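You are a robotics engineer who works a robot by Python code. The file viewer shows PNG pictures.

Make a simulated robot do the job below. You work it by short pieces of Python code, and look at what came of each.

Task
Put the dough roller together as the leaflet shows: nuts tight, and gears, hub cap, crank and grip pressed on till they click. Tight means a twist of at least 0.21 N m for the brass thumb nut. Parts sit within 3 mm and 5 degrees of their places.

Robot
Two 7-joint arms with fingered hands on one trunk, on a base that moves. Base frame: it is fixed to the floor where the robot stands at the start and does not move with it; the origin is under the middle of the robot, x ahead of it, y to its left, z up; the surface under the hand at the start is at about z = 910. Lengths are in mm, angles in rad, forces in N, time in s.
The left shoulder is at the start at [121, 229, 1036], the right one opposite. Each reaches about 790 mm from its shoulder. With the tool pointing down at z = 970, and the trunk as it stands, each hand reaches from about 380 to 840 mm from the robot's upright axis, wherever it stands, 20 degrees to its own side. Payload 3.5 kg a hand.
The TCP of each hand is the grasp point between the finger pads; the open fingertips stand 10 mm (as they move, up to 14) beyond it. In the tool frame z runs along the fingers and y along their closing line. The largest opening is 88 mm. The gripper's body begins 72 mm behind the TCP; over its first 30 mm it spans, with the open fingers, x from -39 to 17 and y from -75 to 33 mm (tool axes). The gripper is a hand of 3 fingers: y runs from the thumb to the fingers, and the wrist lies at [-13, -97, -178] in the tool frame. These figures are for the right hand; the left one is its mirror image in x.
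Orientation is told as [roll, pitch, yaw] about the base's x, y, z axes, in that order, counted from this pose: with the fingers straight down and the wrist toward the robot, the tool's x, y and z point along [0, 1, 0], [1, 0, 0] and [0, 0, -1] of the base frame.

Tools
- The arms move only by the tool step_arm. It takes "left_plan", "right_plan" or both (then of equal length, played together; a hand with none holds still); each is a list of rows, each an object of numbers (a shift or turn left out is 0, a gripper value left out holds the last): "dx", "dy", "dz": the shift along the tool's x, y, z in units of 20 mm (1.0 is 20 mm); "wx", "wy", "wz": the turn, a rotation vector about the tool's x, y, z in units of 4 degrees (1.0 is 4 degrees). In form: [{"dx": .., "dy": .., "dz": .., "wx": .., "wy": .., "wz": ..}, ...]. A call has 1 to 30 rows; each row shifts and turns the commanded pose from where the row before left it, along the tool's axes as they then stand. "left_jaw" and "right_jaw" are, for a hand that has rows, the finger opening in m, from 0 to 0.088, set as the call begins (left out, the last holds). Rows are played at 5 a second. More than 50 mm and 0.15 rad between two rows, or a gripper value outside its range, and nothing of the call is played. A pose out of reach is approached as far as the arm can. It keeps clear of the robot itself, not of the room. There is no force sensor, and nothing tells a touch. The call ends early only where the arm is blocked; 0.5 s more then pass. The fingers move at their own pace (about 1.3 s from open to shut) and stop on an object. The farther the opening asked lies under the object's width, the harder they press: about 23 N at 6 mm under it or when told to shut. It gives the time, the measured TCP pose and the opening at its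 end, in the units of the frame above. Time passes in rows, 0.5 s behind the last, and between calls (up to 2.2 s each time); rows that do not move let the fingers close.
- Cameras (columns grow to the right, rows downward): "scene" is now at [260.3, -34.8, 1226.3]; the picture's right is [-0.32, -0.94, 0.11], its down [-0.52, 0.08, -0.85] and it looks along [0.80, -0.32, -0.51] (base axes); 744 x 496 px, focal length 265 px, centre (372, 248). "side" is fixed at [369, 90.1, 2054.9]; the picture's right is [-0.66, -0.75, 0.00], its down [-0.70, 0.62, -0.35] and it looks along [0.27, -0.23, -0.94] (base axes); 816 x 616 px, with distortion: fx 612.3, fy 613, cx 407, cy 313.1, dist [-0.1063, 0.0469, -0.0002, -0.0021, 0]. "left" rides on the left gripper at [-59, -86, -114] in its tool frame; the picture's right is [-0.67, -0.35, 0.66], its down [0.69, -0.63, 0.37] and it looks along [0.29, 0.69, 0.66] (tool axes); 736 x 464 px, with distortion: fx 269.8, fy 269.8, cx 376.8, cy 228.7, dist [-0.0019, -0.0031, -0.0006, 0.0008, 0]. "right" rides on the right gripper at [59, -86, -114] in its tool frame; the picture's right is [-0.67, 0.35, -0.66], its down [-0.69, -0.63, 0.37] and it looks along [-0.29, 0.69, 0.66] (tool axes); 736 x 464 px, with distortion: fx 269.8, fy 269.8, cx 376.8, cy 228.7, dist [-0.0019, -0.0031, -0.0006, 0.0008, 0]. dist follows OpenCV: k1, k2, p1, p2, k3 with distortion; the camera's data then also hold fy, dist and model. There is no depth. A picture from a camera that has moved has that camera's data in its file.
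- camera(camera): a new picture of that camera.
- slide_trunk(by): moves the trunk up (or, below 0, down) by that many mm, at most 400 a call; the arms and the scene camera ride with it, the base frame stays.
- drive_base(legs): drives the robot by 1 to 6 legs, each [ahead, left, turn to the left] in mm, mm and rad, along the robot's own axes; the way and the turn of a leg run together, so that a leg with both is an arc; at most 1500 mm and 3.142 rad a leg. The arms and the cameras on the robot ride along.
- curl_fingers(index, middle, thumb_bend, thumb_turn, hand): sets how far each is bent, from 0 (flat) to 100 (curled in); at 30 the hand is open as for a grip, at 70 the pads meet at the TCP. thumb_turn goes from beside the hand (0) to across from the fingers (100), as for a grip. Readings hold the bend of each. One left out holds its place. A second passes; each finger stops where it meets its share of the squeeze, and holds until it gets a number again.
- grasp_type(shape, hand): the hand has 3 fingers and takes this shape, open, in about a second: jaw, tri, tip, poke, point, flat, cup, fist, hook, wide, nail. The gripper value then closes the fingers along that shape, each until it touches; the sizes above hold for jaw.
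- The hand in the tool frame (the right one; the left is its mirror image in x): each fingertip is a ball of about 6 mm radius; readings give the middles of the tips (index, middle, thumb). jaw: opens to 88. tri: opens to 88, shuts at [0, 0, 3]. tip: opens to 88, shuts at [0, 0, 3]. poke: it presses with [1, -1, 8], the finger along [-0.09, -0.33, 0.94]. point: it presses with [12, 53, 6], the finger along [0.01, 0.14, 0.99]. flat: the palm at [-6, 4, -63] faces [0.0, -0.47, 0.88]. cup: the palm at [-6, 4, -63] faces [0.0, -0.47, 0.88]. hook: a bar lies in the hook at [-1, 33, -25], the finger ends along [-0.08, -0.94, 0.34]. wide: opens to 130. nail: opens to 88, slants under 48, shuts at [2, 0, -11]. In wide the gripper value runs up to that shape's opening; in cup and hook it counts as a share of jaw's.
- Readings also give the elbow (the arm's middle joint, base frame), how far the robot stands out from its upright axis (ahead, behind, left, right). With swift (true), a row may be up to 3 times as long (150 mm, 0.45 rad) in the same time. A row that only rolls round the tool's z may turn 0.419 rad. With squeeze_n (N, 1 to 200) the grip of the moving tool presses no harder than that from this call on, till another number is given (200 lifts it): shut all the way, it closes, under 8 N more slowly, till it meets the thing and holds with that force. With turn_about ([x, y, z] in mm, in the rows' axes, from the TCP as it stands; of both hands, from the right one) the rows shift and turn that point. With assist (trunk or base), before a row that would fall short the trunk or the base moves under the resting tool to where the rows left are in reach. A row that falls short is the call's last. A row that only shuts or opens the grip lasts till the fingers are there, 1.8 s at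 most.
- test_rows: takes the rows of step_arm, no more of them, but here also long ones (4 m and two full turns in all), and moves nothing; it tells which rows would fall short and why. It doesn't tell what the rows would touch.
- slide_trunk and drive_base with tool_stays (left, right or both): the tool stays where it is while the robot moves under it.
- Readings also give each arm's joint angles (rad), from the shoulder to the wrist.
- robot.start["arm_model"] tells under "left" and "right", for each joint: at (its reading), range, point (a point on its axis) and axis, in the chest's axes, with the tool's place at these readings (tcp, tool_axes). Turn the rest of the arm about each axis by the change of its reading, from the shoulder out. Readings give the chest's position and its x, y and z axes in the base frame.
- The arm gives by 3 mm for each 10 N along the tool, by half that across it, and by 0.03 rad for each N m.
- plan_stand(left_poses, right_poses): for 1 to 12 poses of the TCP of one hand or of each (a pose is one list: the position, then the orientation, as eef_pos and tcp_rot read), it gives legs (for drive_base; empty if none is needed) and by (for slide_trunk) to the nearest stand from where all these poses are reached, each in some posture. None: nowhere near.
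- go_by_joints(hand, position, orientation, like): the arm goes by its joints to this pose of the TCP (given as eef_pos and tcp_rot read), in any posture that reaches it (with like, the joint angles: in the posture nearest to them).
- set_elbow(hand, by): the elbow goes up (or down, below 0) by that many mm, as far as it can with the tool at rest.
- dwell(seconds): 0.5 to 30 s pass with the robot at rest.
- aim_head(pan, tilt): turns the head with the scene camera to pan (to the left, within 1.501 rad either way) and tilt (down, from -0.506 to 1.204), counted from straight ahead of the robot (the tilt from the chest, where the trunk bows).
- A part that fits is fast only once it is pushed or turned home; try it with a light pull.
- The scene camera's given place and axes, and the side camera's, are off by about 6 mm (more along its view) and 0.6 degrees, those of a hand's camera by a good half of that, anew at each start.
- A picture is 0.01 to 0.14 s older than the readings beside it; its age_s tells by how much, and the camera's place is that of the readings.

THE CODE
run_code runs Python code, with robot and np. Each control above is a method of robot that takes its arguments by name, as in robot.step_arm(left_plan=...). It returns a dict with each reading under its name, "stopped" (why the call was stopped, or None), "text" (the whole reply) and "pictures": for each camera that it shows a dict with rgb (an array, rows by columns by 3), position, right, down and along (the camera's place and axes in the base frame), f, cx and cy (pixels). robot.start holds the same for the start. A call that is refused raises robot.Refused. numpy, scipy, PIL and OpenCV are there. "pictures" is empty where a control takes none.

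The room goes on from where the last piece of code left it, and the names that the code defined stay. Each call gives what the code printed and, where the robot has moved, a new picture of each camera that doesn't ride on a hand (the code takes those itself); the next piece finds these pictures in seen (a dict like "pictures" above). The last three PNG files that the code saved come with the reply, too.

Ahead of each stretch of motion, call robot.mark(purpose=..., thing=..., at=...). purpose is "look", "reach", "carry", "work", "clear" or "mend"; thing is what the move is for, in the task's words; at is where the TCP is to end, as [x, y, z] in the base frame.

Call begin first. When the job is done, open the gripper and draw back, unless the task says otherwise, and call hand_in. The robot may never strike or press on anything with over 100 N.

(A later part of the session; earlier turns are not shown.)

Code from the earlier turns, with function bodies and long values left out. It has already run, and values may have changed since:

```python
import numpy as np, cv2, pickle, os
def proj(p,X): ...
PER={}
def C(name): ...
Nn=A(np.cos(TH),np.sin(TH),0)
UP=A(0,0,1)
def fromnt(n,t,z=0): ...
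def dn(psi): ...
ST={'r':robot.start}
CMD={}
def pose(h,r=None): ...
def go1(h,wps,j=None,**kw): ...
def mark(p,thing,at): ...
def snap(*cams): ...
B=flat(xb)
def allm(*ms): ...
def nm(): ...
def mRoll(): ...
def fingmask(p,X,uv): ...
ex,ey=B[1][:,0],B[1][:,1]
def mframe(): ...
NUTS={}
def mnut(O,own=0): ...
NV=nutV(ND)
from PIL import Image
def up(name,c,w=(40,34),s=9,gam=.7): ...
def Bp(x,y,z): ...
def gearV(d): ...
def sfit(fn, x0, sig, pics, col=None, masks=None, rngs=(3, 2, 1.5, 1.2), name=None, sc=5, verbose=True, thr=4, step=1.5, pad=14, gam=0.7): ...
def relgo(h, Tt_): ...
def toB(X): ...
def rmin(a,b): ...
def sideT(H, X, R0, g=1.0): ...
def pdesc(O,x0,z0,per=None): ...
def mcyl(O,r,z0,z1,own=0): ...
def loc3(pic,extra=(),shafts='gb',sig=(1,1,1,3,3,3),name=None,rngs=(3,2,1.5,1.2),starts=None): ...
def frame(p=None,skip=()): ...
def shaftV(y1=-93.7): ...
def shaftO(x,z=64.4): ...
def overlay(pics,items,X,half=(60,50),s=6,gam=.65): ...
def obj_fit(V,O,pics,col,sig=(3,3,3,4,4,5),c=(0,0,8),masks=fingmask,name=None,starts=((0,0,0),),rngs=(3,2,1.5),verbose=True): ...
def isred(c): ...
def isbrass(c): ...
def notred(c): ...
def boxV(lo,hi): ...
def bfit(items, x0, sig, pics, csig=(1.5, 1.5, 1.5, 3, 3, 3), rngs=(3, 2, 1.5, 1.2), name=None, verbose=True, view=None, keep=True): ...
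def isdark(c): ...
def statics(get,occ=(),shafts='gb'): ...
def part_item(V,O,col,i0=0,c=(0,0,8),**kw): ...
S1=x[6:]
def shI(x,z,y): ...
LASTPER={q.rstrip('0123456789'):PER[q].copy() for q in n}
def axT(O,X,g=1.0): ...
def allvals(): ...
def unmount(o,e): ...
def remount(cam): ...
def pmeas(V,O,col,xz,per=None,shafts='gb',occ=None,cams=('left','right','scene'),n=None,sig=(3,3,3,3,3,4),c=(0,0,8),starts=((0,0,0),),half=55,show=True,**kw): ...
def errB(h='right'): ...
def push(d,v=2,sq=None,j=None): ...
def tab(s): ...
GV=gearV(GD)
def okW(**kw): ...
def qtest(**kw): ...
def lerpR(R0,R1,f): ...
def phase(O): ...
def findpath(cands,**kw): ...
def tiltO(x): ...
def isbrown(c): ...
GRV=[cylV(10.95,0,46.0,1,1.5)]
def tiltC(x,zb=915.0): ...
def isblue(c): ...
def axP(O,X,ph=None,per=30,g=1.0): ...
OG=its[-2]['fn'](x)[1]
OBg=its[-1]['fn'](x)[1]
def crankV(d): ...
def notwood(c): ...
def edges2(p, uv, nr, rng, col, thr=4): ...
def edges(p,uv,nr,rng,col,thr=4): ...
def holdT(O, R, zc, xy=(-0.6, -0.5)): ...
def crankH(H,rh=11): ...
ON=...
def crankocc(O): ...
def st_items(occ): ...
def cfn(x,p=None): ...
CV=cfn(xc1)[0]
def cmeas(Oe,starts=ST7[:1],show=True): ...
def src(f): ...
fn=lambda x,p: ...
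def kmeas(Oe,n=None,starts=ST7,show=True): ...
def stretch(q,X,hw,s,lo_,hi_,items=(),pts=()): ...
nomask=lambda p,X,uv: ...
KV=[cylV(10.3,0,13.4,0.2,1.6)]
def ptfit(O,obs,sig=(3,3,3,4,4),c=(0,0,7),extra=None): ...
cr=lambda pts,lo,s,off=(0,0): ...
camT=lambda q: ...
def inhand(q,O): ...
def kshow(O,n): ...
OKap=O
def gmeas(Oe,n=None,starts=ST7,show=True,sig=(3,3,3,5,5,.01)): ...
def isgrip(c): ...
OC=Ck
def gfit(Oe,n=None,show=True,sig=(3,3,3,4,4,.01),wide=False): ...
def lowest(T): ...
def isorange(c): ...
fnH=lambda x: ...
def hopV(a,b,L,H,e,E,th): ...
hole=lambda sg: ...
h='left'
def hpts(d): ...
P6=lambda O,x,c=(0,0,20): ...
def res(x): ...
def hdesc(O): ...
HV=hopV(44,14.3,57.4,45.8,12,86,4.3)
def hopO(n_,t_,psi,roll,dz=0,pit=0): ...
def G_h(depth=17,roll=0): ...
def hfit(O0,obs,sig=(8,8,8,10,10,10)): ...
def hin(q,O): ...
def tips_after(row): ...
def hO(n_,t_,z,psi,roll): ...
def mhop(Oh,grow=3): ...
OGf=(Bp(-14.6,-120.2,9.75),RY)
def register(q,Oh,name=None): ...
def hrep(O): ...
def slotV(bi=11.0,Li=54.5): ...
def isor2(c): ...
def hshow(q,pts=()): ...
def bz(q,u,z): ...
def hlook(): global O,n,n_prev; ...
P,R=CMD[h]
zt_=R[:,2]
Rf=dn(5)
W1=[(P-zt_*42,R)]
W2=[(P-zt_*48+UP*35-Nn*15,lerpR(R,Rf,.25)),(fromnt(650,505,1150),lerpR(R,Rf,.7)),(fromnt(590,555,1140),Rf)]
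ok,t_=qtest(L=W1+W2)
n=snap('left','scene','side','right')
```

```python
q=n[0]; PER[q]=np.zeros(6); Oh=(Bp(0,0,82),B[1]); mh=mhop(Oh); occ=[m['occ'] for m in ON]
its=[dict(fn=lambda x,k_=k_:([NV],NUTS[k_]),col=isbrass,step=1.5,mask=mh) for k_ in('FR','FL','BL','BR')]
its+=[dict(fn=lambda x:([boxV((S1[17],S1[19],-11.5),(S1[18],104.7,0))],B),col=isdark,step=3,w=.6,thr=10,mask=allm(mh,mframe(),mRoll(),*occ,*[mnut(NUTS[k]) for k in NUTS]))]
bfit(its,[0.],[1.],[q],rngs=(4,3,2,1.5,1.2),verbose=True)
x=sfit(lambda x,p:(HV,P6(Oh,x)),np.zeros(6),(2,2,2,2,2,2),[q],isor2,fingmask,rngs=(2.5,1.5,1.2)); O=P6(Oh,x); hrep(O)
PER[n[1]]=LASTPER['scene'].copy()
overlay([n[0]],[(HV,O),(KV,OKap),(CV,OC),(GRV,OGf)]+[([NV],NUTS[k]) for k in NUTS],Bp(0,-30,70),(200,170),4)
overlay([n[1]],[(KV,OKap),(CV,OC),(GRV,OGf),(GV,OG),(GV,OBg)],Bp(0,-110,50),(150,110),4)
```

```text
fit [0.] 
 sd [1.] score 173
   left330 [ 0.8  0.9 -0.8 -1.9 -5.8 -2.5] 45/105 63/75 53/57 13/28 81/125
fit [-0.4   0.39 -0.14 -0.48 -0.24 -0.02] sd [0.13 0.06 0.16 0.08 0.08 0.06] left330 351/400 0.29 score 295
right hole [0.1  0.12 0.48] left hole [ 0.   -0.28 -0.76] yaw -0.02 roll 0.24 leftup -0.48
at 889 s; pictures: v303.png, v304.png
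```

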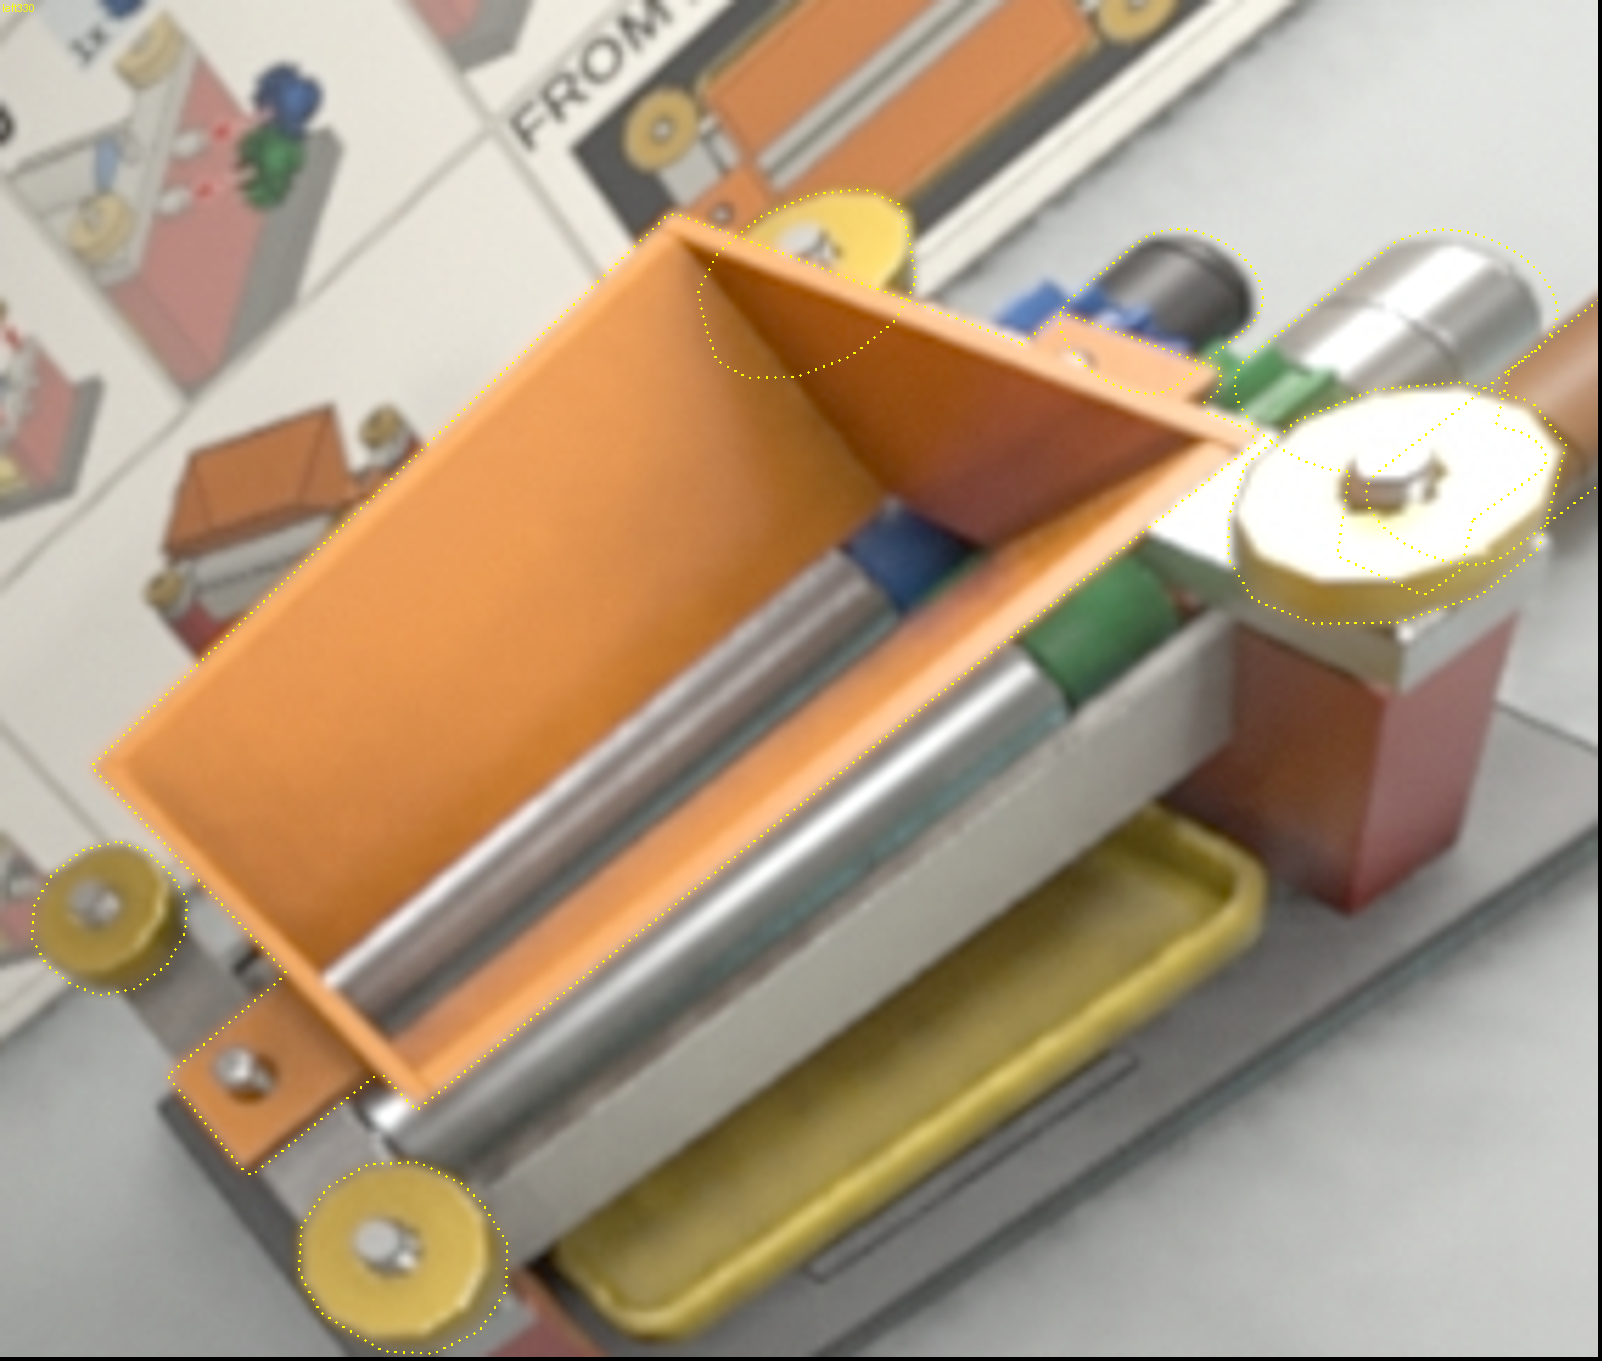

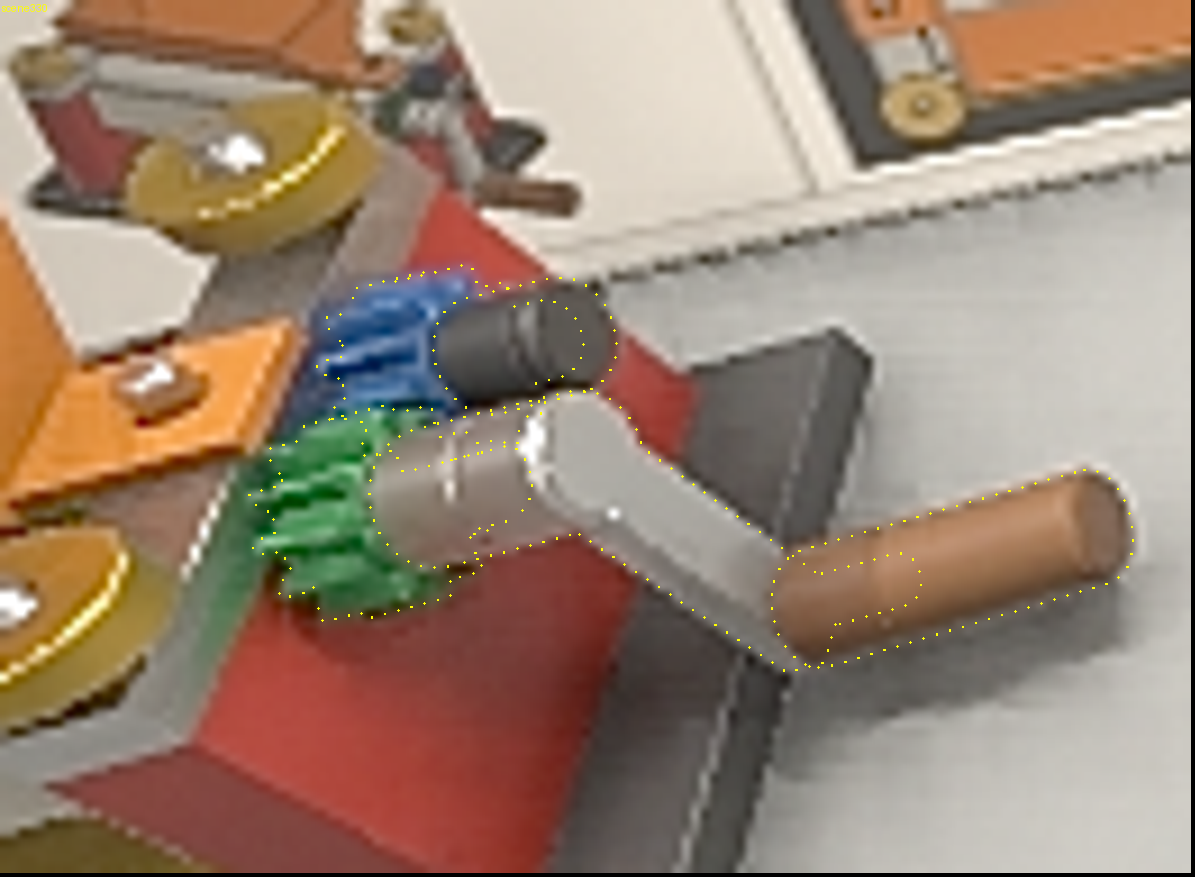

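Request:
hand_in()

```text
Handed in.
```

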